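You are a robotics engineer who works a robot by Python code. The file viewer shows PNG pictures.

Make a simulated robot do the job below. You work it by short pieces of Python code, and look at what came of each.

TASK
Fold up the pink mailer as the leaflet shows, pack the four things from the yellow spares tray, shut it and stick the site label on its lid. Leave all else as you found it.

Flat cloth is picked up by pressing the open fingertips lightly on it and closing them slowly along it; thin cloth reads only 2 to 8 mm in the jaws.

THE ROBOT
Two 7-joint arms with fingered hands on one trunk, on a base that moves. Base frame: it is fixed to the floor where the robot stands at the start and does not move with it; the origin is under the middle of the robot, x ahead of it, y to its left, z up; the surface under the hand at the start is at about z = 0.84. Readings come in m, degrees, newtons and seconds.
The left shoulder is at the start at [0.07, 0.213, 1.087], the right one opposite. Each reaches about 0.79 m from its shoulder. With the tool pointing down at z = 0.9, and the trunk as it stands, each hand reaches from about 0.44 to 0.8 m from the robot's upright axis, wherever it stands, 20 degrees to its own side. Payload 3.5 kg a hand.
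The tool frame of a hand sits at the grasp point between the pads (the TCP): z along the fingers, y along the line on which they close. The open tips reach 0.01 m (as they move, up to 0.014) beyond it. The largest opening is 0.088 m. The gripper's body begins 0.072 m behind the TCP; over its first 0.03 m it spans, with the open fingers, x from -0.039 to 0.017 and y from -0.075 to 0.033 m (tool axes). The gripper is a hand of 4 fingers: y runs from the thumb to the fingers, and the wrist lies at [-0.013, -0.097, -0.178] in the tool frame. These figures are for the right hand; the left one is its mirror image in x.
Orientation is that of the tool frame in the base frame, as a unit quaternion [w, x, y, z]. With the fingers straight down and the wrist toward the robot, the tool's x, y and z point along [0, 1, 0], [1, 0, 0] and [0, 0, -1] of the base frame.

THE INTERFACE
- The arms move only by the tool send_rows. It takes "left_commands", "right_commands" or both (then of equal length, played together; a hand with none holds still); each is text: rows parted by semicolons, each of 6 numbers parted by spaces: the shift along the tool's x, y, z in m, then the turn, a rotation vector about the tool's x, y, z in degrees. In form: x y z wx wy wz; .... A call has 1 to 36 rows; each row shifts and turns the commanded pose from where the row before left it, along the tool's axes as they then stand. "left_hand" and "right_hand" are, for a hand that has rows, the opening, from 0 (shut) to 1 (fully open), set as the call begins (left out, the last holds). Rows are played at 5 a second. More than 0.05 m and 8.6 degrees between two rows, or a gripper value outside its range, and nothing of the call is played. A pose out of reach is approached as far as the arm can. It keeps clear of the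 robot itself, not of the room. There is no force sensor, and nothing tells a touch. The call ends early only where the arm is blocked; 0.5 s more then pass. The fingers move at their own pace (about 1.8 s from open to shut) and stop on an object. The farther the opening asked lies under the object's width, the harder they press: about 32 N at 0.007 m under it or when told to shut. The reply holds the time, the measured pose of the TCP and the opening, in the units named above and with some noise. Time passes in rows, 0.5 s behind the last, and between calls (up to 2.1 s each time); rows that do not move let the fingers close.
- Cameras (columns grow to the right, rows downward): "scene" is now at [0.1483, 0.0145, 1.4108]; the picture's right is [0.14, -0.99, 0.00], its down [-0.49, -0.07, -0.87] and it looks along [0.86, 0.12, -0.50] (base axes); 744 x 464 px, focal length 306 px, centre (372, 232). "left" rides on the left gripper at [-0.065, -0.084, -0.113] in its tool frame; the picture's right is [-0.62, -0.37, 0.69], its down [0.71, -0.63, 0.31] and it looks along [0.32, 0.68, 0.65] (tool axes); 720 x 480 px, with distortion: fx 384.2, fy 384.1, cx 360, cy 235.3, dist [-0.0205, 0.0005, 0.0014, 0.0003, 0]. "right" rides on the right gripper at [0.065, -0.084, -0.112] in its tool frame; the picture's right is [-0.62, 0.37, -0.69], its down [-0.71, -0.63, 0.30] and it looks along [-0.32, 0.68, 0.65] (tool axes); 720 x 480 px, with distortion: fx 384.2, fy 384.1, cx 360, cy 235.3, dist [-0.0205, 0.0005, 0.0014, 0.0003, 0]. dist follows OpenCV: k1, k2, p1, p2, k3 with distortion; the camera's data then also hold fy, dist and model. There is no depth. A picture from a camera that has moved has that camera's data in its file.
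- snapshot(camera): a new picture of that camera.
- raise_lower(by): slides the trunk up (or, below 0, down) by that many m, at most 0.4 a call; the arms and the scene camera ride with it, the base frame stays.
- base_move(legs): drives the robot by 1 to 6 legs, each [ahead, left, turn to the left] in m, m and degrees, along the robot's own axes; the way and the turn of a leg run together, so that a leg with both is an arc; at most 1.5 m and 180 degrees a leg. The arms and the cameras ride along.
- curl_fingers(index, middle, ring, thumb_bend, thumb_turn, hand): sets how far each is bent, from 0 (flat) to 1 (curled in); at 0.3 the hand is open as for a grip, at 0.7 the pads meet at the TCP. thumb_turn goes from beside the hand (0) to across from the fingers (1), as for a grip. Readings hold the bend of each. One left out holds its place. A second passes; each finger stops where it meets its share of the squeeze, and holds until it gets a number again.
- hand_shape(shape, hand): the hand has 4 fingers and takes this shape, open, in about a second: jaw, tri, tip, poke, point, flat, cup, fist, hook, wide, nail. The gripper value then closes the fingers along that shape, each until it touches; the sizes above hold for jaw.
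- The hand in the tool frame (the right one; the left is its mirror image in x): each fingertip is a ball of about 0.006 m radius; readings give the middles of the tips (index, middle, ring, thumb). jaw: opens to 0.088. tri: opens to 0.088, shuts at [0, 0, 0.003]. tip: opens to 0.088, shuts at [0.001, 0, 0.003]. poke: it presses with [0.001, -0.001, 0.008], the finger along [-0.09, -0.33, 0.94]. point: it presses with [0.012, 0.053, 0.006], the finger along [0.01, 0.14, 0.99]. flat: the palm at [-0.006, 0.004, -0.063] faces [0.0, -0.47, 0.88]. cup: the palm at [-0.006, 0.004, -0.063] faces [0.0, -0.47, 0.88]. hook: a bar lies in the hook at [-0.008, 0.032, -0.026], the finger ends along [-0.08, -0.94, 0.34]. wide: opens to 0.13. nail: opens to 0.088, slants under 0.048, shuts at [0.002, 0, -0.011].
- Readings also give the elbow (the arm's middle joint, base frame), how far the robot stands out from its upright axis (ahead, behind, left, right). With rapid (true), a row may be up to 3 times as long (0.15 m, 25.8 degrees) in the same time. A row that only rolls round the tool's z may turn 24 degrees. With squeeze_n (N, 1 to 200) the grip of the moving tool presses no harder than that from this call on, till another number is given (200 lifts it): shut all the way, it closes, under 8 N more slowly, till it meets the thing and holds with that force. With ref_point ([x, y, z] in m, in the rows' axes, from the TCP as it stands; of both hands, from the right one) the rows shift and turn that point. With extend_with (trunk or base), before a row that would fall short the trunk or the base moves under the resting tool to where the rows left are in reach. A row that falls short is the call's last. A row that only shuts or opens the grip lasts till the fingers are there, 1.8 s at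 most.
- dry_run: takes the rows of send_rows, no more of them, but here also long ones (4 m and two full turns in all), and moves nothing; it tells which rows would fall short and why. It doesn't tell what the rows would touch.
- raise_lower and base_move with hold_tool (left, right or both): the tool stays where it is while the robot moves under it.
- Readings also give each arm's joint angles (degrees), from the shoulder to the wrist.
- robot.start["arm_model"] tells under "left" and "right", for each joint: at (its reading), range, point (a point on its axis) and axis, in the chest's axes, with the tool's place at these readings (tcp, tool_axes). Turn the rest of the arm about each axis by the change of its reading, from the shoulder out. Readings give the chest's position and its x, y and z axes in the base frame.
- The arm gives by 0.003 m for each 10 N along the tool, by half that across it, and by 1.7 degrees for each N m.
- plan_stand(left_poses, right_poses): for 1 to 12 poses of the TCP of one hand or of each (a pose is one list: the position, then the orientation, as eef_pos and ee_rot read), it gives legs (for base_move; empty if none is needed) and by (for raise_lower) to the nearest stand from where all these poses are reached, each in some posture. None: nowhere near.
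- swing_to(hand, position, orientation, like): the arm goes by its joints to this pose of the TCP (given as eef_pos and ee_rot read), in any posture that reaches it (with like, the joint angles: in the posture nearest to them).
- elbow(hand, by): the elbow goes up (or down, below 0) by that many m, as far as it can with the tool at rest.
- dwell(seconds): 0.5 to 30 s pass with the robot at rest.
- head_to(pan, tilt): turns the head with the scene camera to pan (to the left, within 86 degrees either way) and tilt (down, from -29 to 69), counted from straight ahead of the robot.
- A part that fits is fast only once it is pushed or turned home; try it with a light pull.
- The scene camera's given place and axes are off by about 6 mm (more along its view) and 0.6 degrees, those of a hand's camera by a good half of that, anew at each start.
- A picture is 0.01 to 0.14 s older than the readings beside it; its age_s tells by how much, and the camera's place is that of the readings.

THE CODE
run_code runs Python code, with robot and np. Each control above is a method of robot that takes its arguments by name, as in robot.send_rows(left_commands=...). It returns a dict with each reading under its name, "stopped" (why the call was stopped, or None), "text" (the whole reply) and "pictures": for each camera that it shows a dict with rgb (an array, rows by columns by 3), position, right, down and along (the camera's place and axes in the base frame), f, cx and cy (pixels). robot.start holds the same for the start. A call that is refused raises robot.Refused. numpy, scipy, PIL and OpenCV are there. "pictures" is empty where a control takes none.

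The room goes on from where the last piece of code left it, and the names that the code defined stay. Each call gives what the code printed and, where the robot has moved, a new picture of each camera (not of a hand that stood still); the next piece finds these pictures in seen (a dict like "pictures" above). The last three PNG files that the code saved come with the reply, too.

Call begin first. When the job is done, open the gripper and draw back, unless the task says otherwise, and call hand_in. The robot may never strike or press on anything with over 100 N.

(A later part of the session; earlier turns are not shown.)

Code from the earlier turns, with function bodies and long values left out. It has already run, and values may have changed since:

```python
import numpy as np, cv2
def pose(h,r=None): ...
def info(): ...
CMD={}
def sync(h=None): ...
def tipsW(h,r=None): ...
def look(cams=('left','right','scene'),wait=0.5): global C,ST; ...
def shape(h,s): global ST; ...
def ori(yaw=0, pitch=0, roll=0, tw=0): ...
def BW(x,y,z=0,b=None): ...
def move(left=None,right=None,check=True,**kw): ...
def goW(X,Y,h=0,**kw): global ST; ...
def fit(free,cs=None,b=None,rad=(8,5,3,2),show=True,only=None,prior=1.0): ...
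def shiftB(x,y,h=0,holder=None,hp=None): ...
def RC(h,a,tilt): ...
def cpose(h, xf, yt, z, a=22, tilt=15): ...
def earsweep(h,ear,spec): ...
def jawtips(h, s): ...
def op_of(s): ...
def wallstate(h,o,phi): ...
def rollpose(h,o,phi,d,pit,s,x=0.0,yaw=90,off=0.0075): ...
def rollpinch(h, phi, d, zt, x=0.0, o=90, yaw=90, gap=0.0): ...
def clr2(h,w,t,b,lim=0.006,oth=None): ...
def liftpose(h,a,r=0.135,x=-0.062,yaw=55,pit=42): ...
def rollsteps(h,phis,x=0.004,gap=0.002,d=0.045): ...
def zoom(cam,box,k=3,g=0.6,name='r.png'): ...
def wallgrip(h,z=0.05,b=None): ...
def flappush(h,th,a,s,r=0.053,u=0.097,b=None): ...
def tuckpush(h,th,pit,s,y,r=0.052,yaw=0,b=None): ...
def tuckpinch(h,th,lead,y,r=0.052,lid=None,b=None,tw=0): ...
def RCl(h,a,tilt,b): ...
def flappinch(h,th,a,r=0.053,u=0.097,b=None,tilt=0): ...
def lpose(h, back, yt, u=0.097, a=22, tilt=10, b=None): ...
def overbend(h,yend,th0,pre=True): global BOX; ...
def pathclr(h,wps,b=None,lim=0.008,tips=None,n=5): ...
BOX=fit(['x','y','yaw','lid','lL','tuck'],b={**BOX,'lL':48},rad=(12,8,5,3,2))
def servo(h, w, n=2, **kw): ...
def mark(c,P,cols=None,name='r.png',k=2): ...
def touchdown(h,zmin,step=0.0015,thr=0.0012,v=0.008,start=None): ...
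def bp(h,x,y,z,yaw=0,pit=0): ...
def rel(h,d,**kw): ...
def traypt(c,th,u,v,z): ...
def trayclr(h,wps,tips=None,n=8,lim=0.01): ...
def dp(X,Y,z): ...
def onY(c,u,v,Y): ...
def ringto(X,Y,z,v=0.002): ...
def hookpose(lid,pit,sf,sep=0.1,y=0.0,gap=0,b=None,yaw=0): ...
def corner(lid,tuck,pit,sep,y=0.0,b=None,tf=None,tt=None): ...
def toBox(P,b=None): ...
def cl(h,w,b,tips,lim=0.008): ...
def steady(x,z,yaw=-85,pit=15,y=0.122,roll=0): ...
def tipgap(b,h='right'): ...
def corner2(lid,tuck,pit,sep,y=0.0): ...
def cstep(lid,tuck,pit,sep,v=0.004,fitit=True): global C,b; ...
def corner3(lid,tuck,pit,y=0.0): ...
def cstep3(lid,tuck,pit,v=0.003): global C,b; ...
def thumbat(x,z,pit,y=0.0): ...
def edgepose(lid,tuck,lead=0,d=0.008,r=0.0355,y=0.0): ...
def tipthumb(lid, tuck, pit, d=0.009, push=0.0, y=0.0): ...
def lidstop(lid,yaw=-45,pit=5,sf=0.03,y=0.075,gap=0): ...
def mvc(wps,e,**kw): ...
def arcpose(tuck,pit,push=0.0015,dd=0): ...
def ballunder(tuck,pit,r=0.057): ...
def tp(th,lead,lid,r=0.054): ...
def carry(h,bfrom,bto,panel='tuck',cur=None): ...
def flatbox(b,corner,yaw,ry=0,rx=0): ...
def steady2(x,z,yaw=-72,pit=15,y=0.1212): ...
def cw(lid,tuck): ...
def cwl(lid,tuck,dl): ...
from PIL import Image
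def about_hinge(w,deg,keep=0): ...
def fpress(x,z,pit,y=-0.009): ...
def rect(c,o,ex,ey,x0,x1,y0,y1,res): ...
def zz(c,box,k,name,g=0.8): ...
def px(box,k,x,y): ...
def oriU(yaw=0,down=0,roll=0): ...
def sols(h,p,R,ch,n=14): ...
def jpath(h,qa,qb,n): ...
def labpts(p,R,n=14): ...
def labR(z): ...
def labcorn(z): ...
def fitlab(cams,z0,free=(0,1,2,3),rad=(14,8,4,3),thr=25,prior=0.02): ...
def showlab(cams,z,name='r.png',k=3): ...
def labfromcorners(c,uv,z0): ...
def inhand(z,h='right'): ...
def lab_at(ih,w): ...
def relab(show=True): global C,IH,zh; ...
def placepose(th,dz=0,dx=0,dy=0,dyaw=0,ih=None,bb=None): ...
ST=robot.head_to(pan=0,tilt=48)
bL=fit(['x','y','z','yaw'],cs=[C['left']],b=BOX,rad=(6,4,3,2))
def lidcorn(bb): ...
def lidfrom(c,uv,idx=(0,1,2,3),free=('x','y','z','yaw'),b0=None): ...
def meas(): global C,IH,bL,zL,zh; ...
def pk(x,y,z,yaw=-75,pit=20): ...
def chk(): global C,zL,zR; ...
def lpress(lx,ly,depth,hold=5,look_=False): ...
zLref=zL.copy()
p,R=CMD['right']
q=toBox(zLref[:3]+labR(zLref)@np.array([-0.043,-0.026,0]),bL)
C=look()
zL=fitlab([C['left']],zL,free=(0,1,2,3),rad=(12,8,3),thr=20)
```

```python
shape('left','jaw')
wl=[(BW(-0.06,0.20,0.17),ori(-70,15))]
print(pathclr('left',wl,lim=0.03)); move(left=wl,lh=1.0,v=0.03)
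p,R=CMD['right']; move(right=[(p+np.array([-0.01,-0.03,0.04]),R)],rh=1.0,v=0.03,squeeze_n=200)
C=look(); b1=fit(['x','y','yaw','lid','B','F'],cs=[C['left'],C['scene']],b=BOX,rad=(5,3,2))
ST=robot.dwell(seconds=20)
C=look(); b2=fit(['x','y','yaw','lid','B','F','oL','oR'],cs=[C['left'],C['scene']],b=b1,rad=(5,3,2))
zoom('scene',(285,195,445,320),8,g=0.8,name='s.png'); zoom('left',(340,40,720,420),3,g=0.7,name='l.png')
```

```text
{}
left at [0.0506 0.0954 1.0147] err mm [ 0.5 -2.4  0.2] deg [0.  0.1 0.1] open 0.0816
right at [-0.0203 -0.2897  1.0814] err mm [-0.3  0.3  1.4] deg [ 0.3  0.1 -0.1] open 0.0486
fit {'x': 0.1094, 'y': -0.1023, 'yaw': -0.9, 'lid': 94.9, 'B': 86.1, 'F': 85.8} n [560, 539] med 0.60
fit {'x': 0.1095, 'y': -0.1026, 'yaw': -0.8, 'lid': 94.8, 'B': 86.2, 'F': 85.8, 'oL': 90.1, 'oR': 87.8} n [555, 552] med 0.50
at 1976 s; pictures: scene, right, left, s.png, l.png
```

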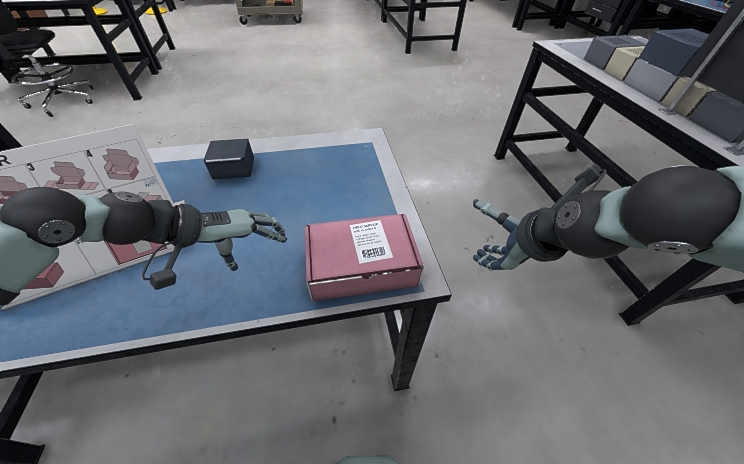

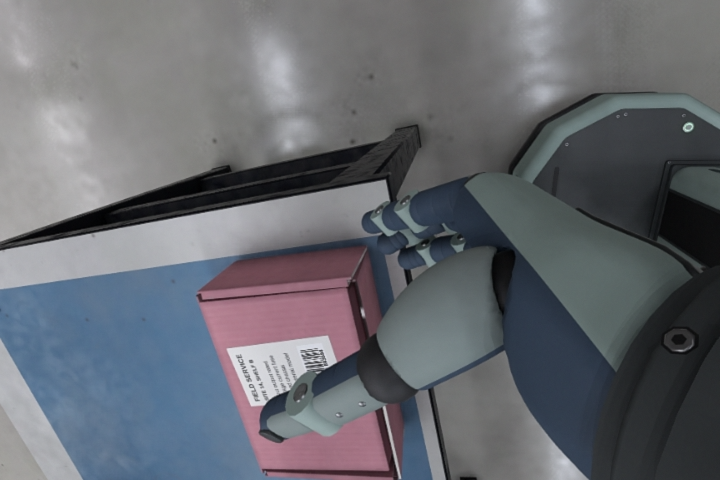

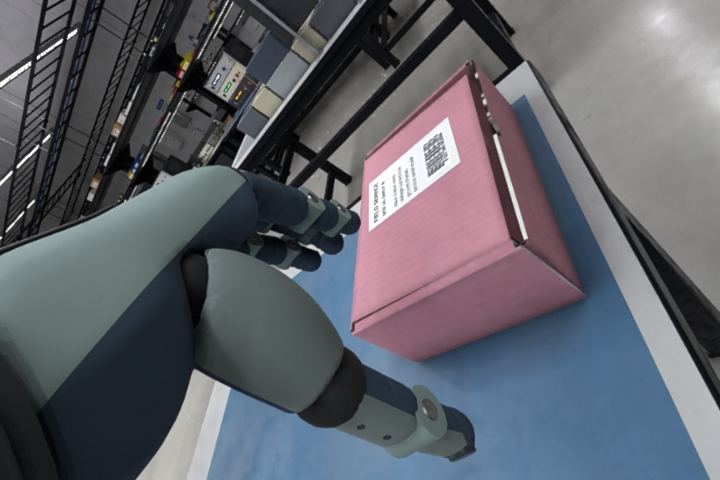

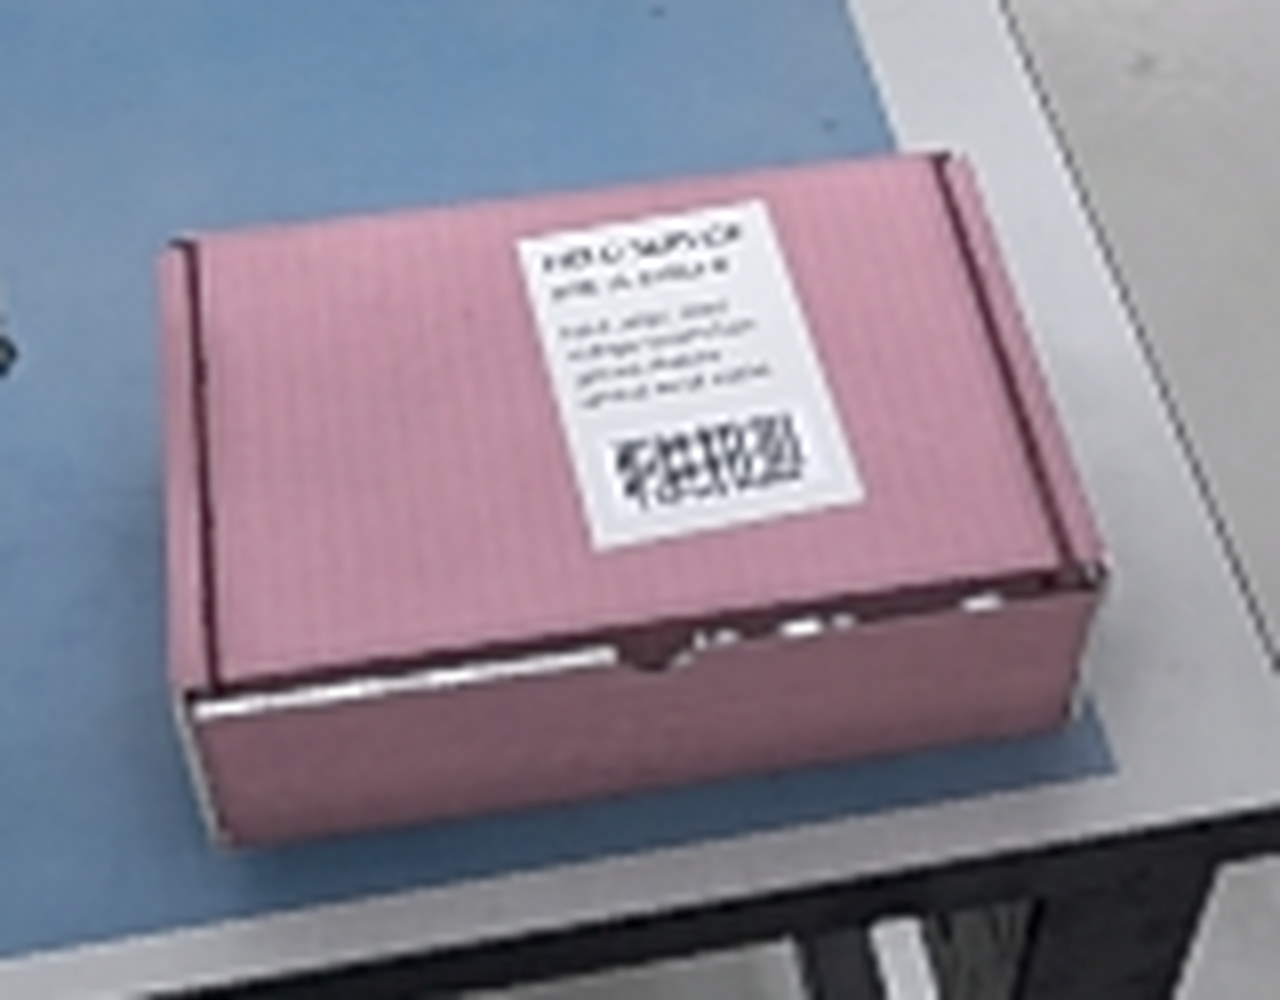

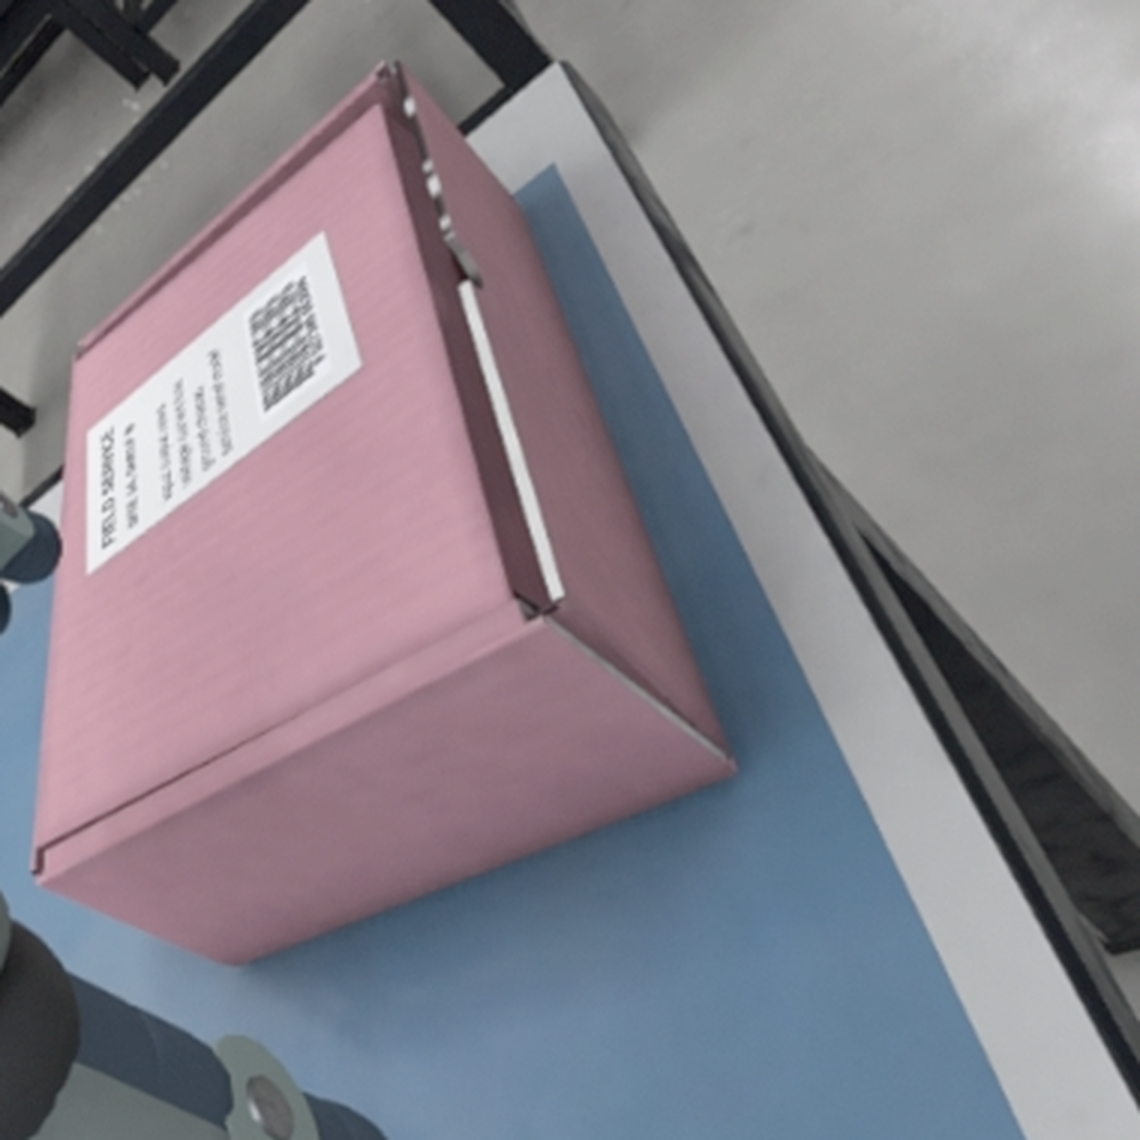

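```python
move(left=[(np.array([-0.02,0.15,1.10]),ori(-60,15))],v=0.04,quiet=True)
goW(-0.72,-0.02,-10); goW(-0.72,0.25,0)
ST=robot.raise_lower(by=0.08); sync()
ST=robot.head_to(pan=3,tilt=32); ST=robot.dwell(seconds=3)
C=look(); info()
Image.fromarray(C['scene']['rgb']).resize((1488,928),Image.LANCZOS).save('sc.png')
```

```text
base None [0.7983, 1.264, -107.8]
baseW [ -0.718   -0.0181 -10.1   ]
base None [1.0647, 1.2275, -98.1]
baseW [-0.7175  0.251  -0.4   ]
t 1995.6 base [-0.7176  0.2509 -0.4   ] chest z 1.2459 stopped None
left [-0.316   0.4892  1.1811] x [ 0.77  0.64 -0.  ] y [ 0.62 -0.74  0.26] z [ 0.17 -0.2  -0.97] open 0.0816 jaw J [93.4, 86.8, 119.8, 129.1, 60.7, -21.6, -80.6] elb [-0.61  0.76  1.26]
right [-0.2409  0.0573  1.1612] x [ 0.56 -0.81  0.18] y [-0.2  -0.34 -0.92] z [ 0.8   0.48 -0.35] open 0.082 jaw J [146.0, 53.4, 53.1, 132.3, 58.0, -1.8, 129.1] elb [-0.53 -0.19  1.4 ]
at 1998 s; pictures: scene, right, left, sc.png
```

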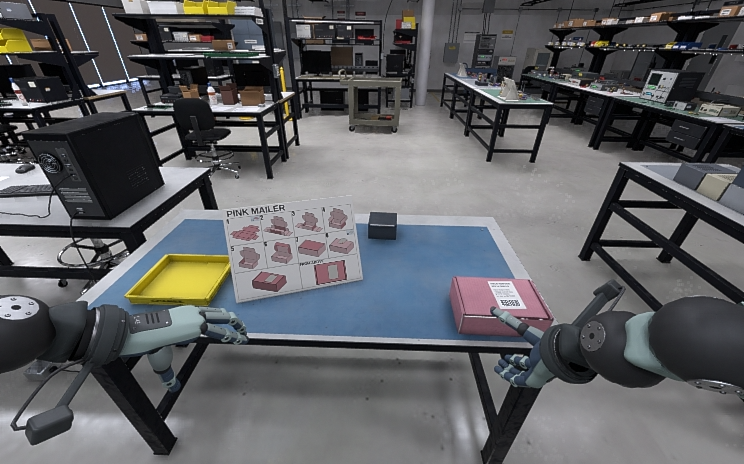

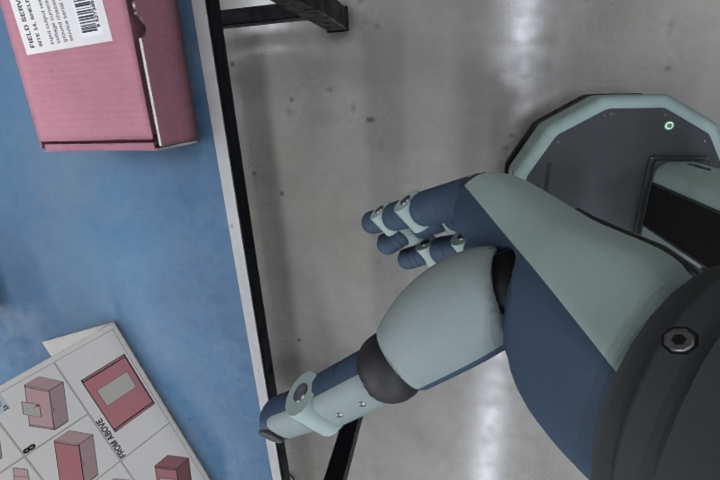

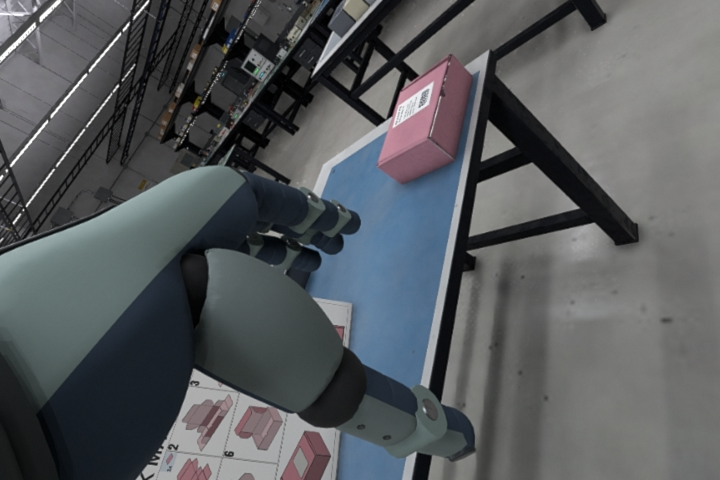

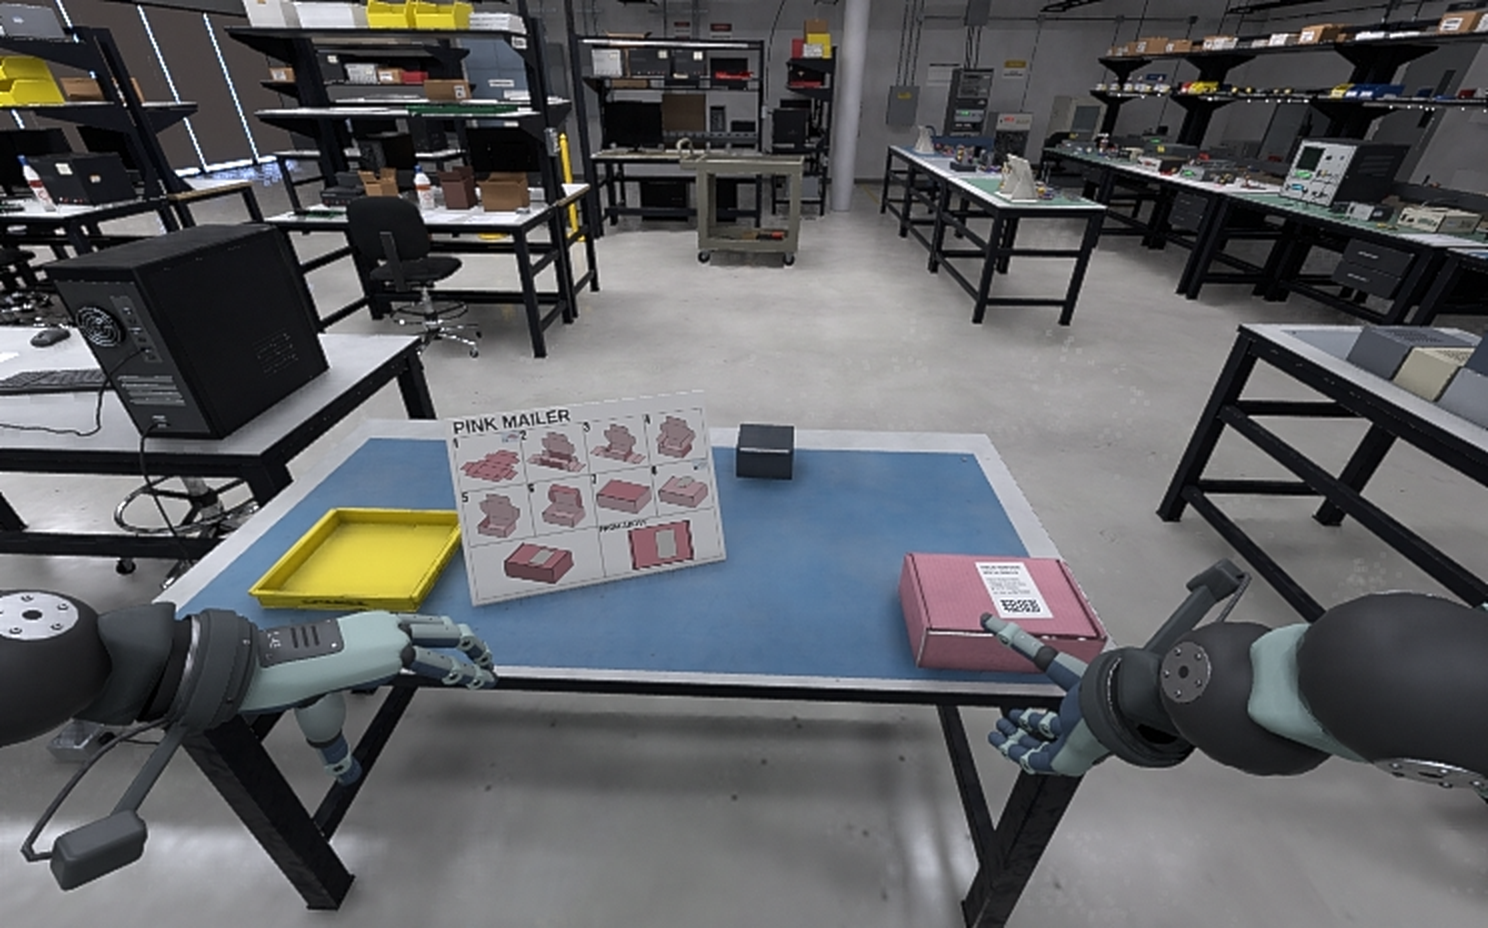

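Request:
hand_in()

```text
Handed in.
```

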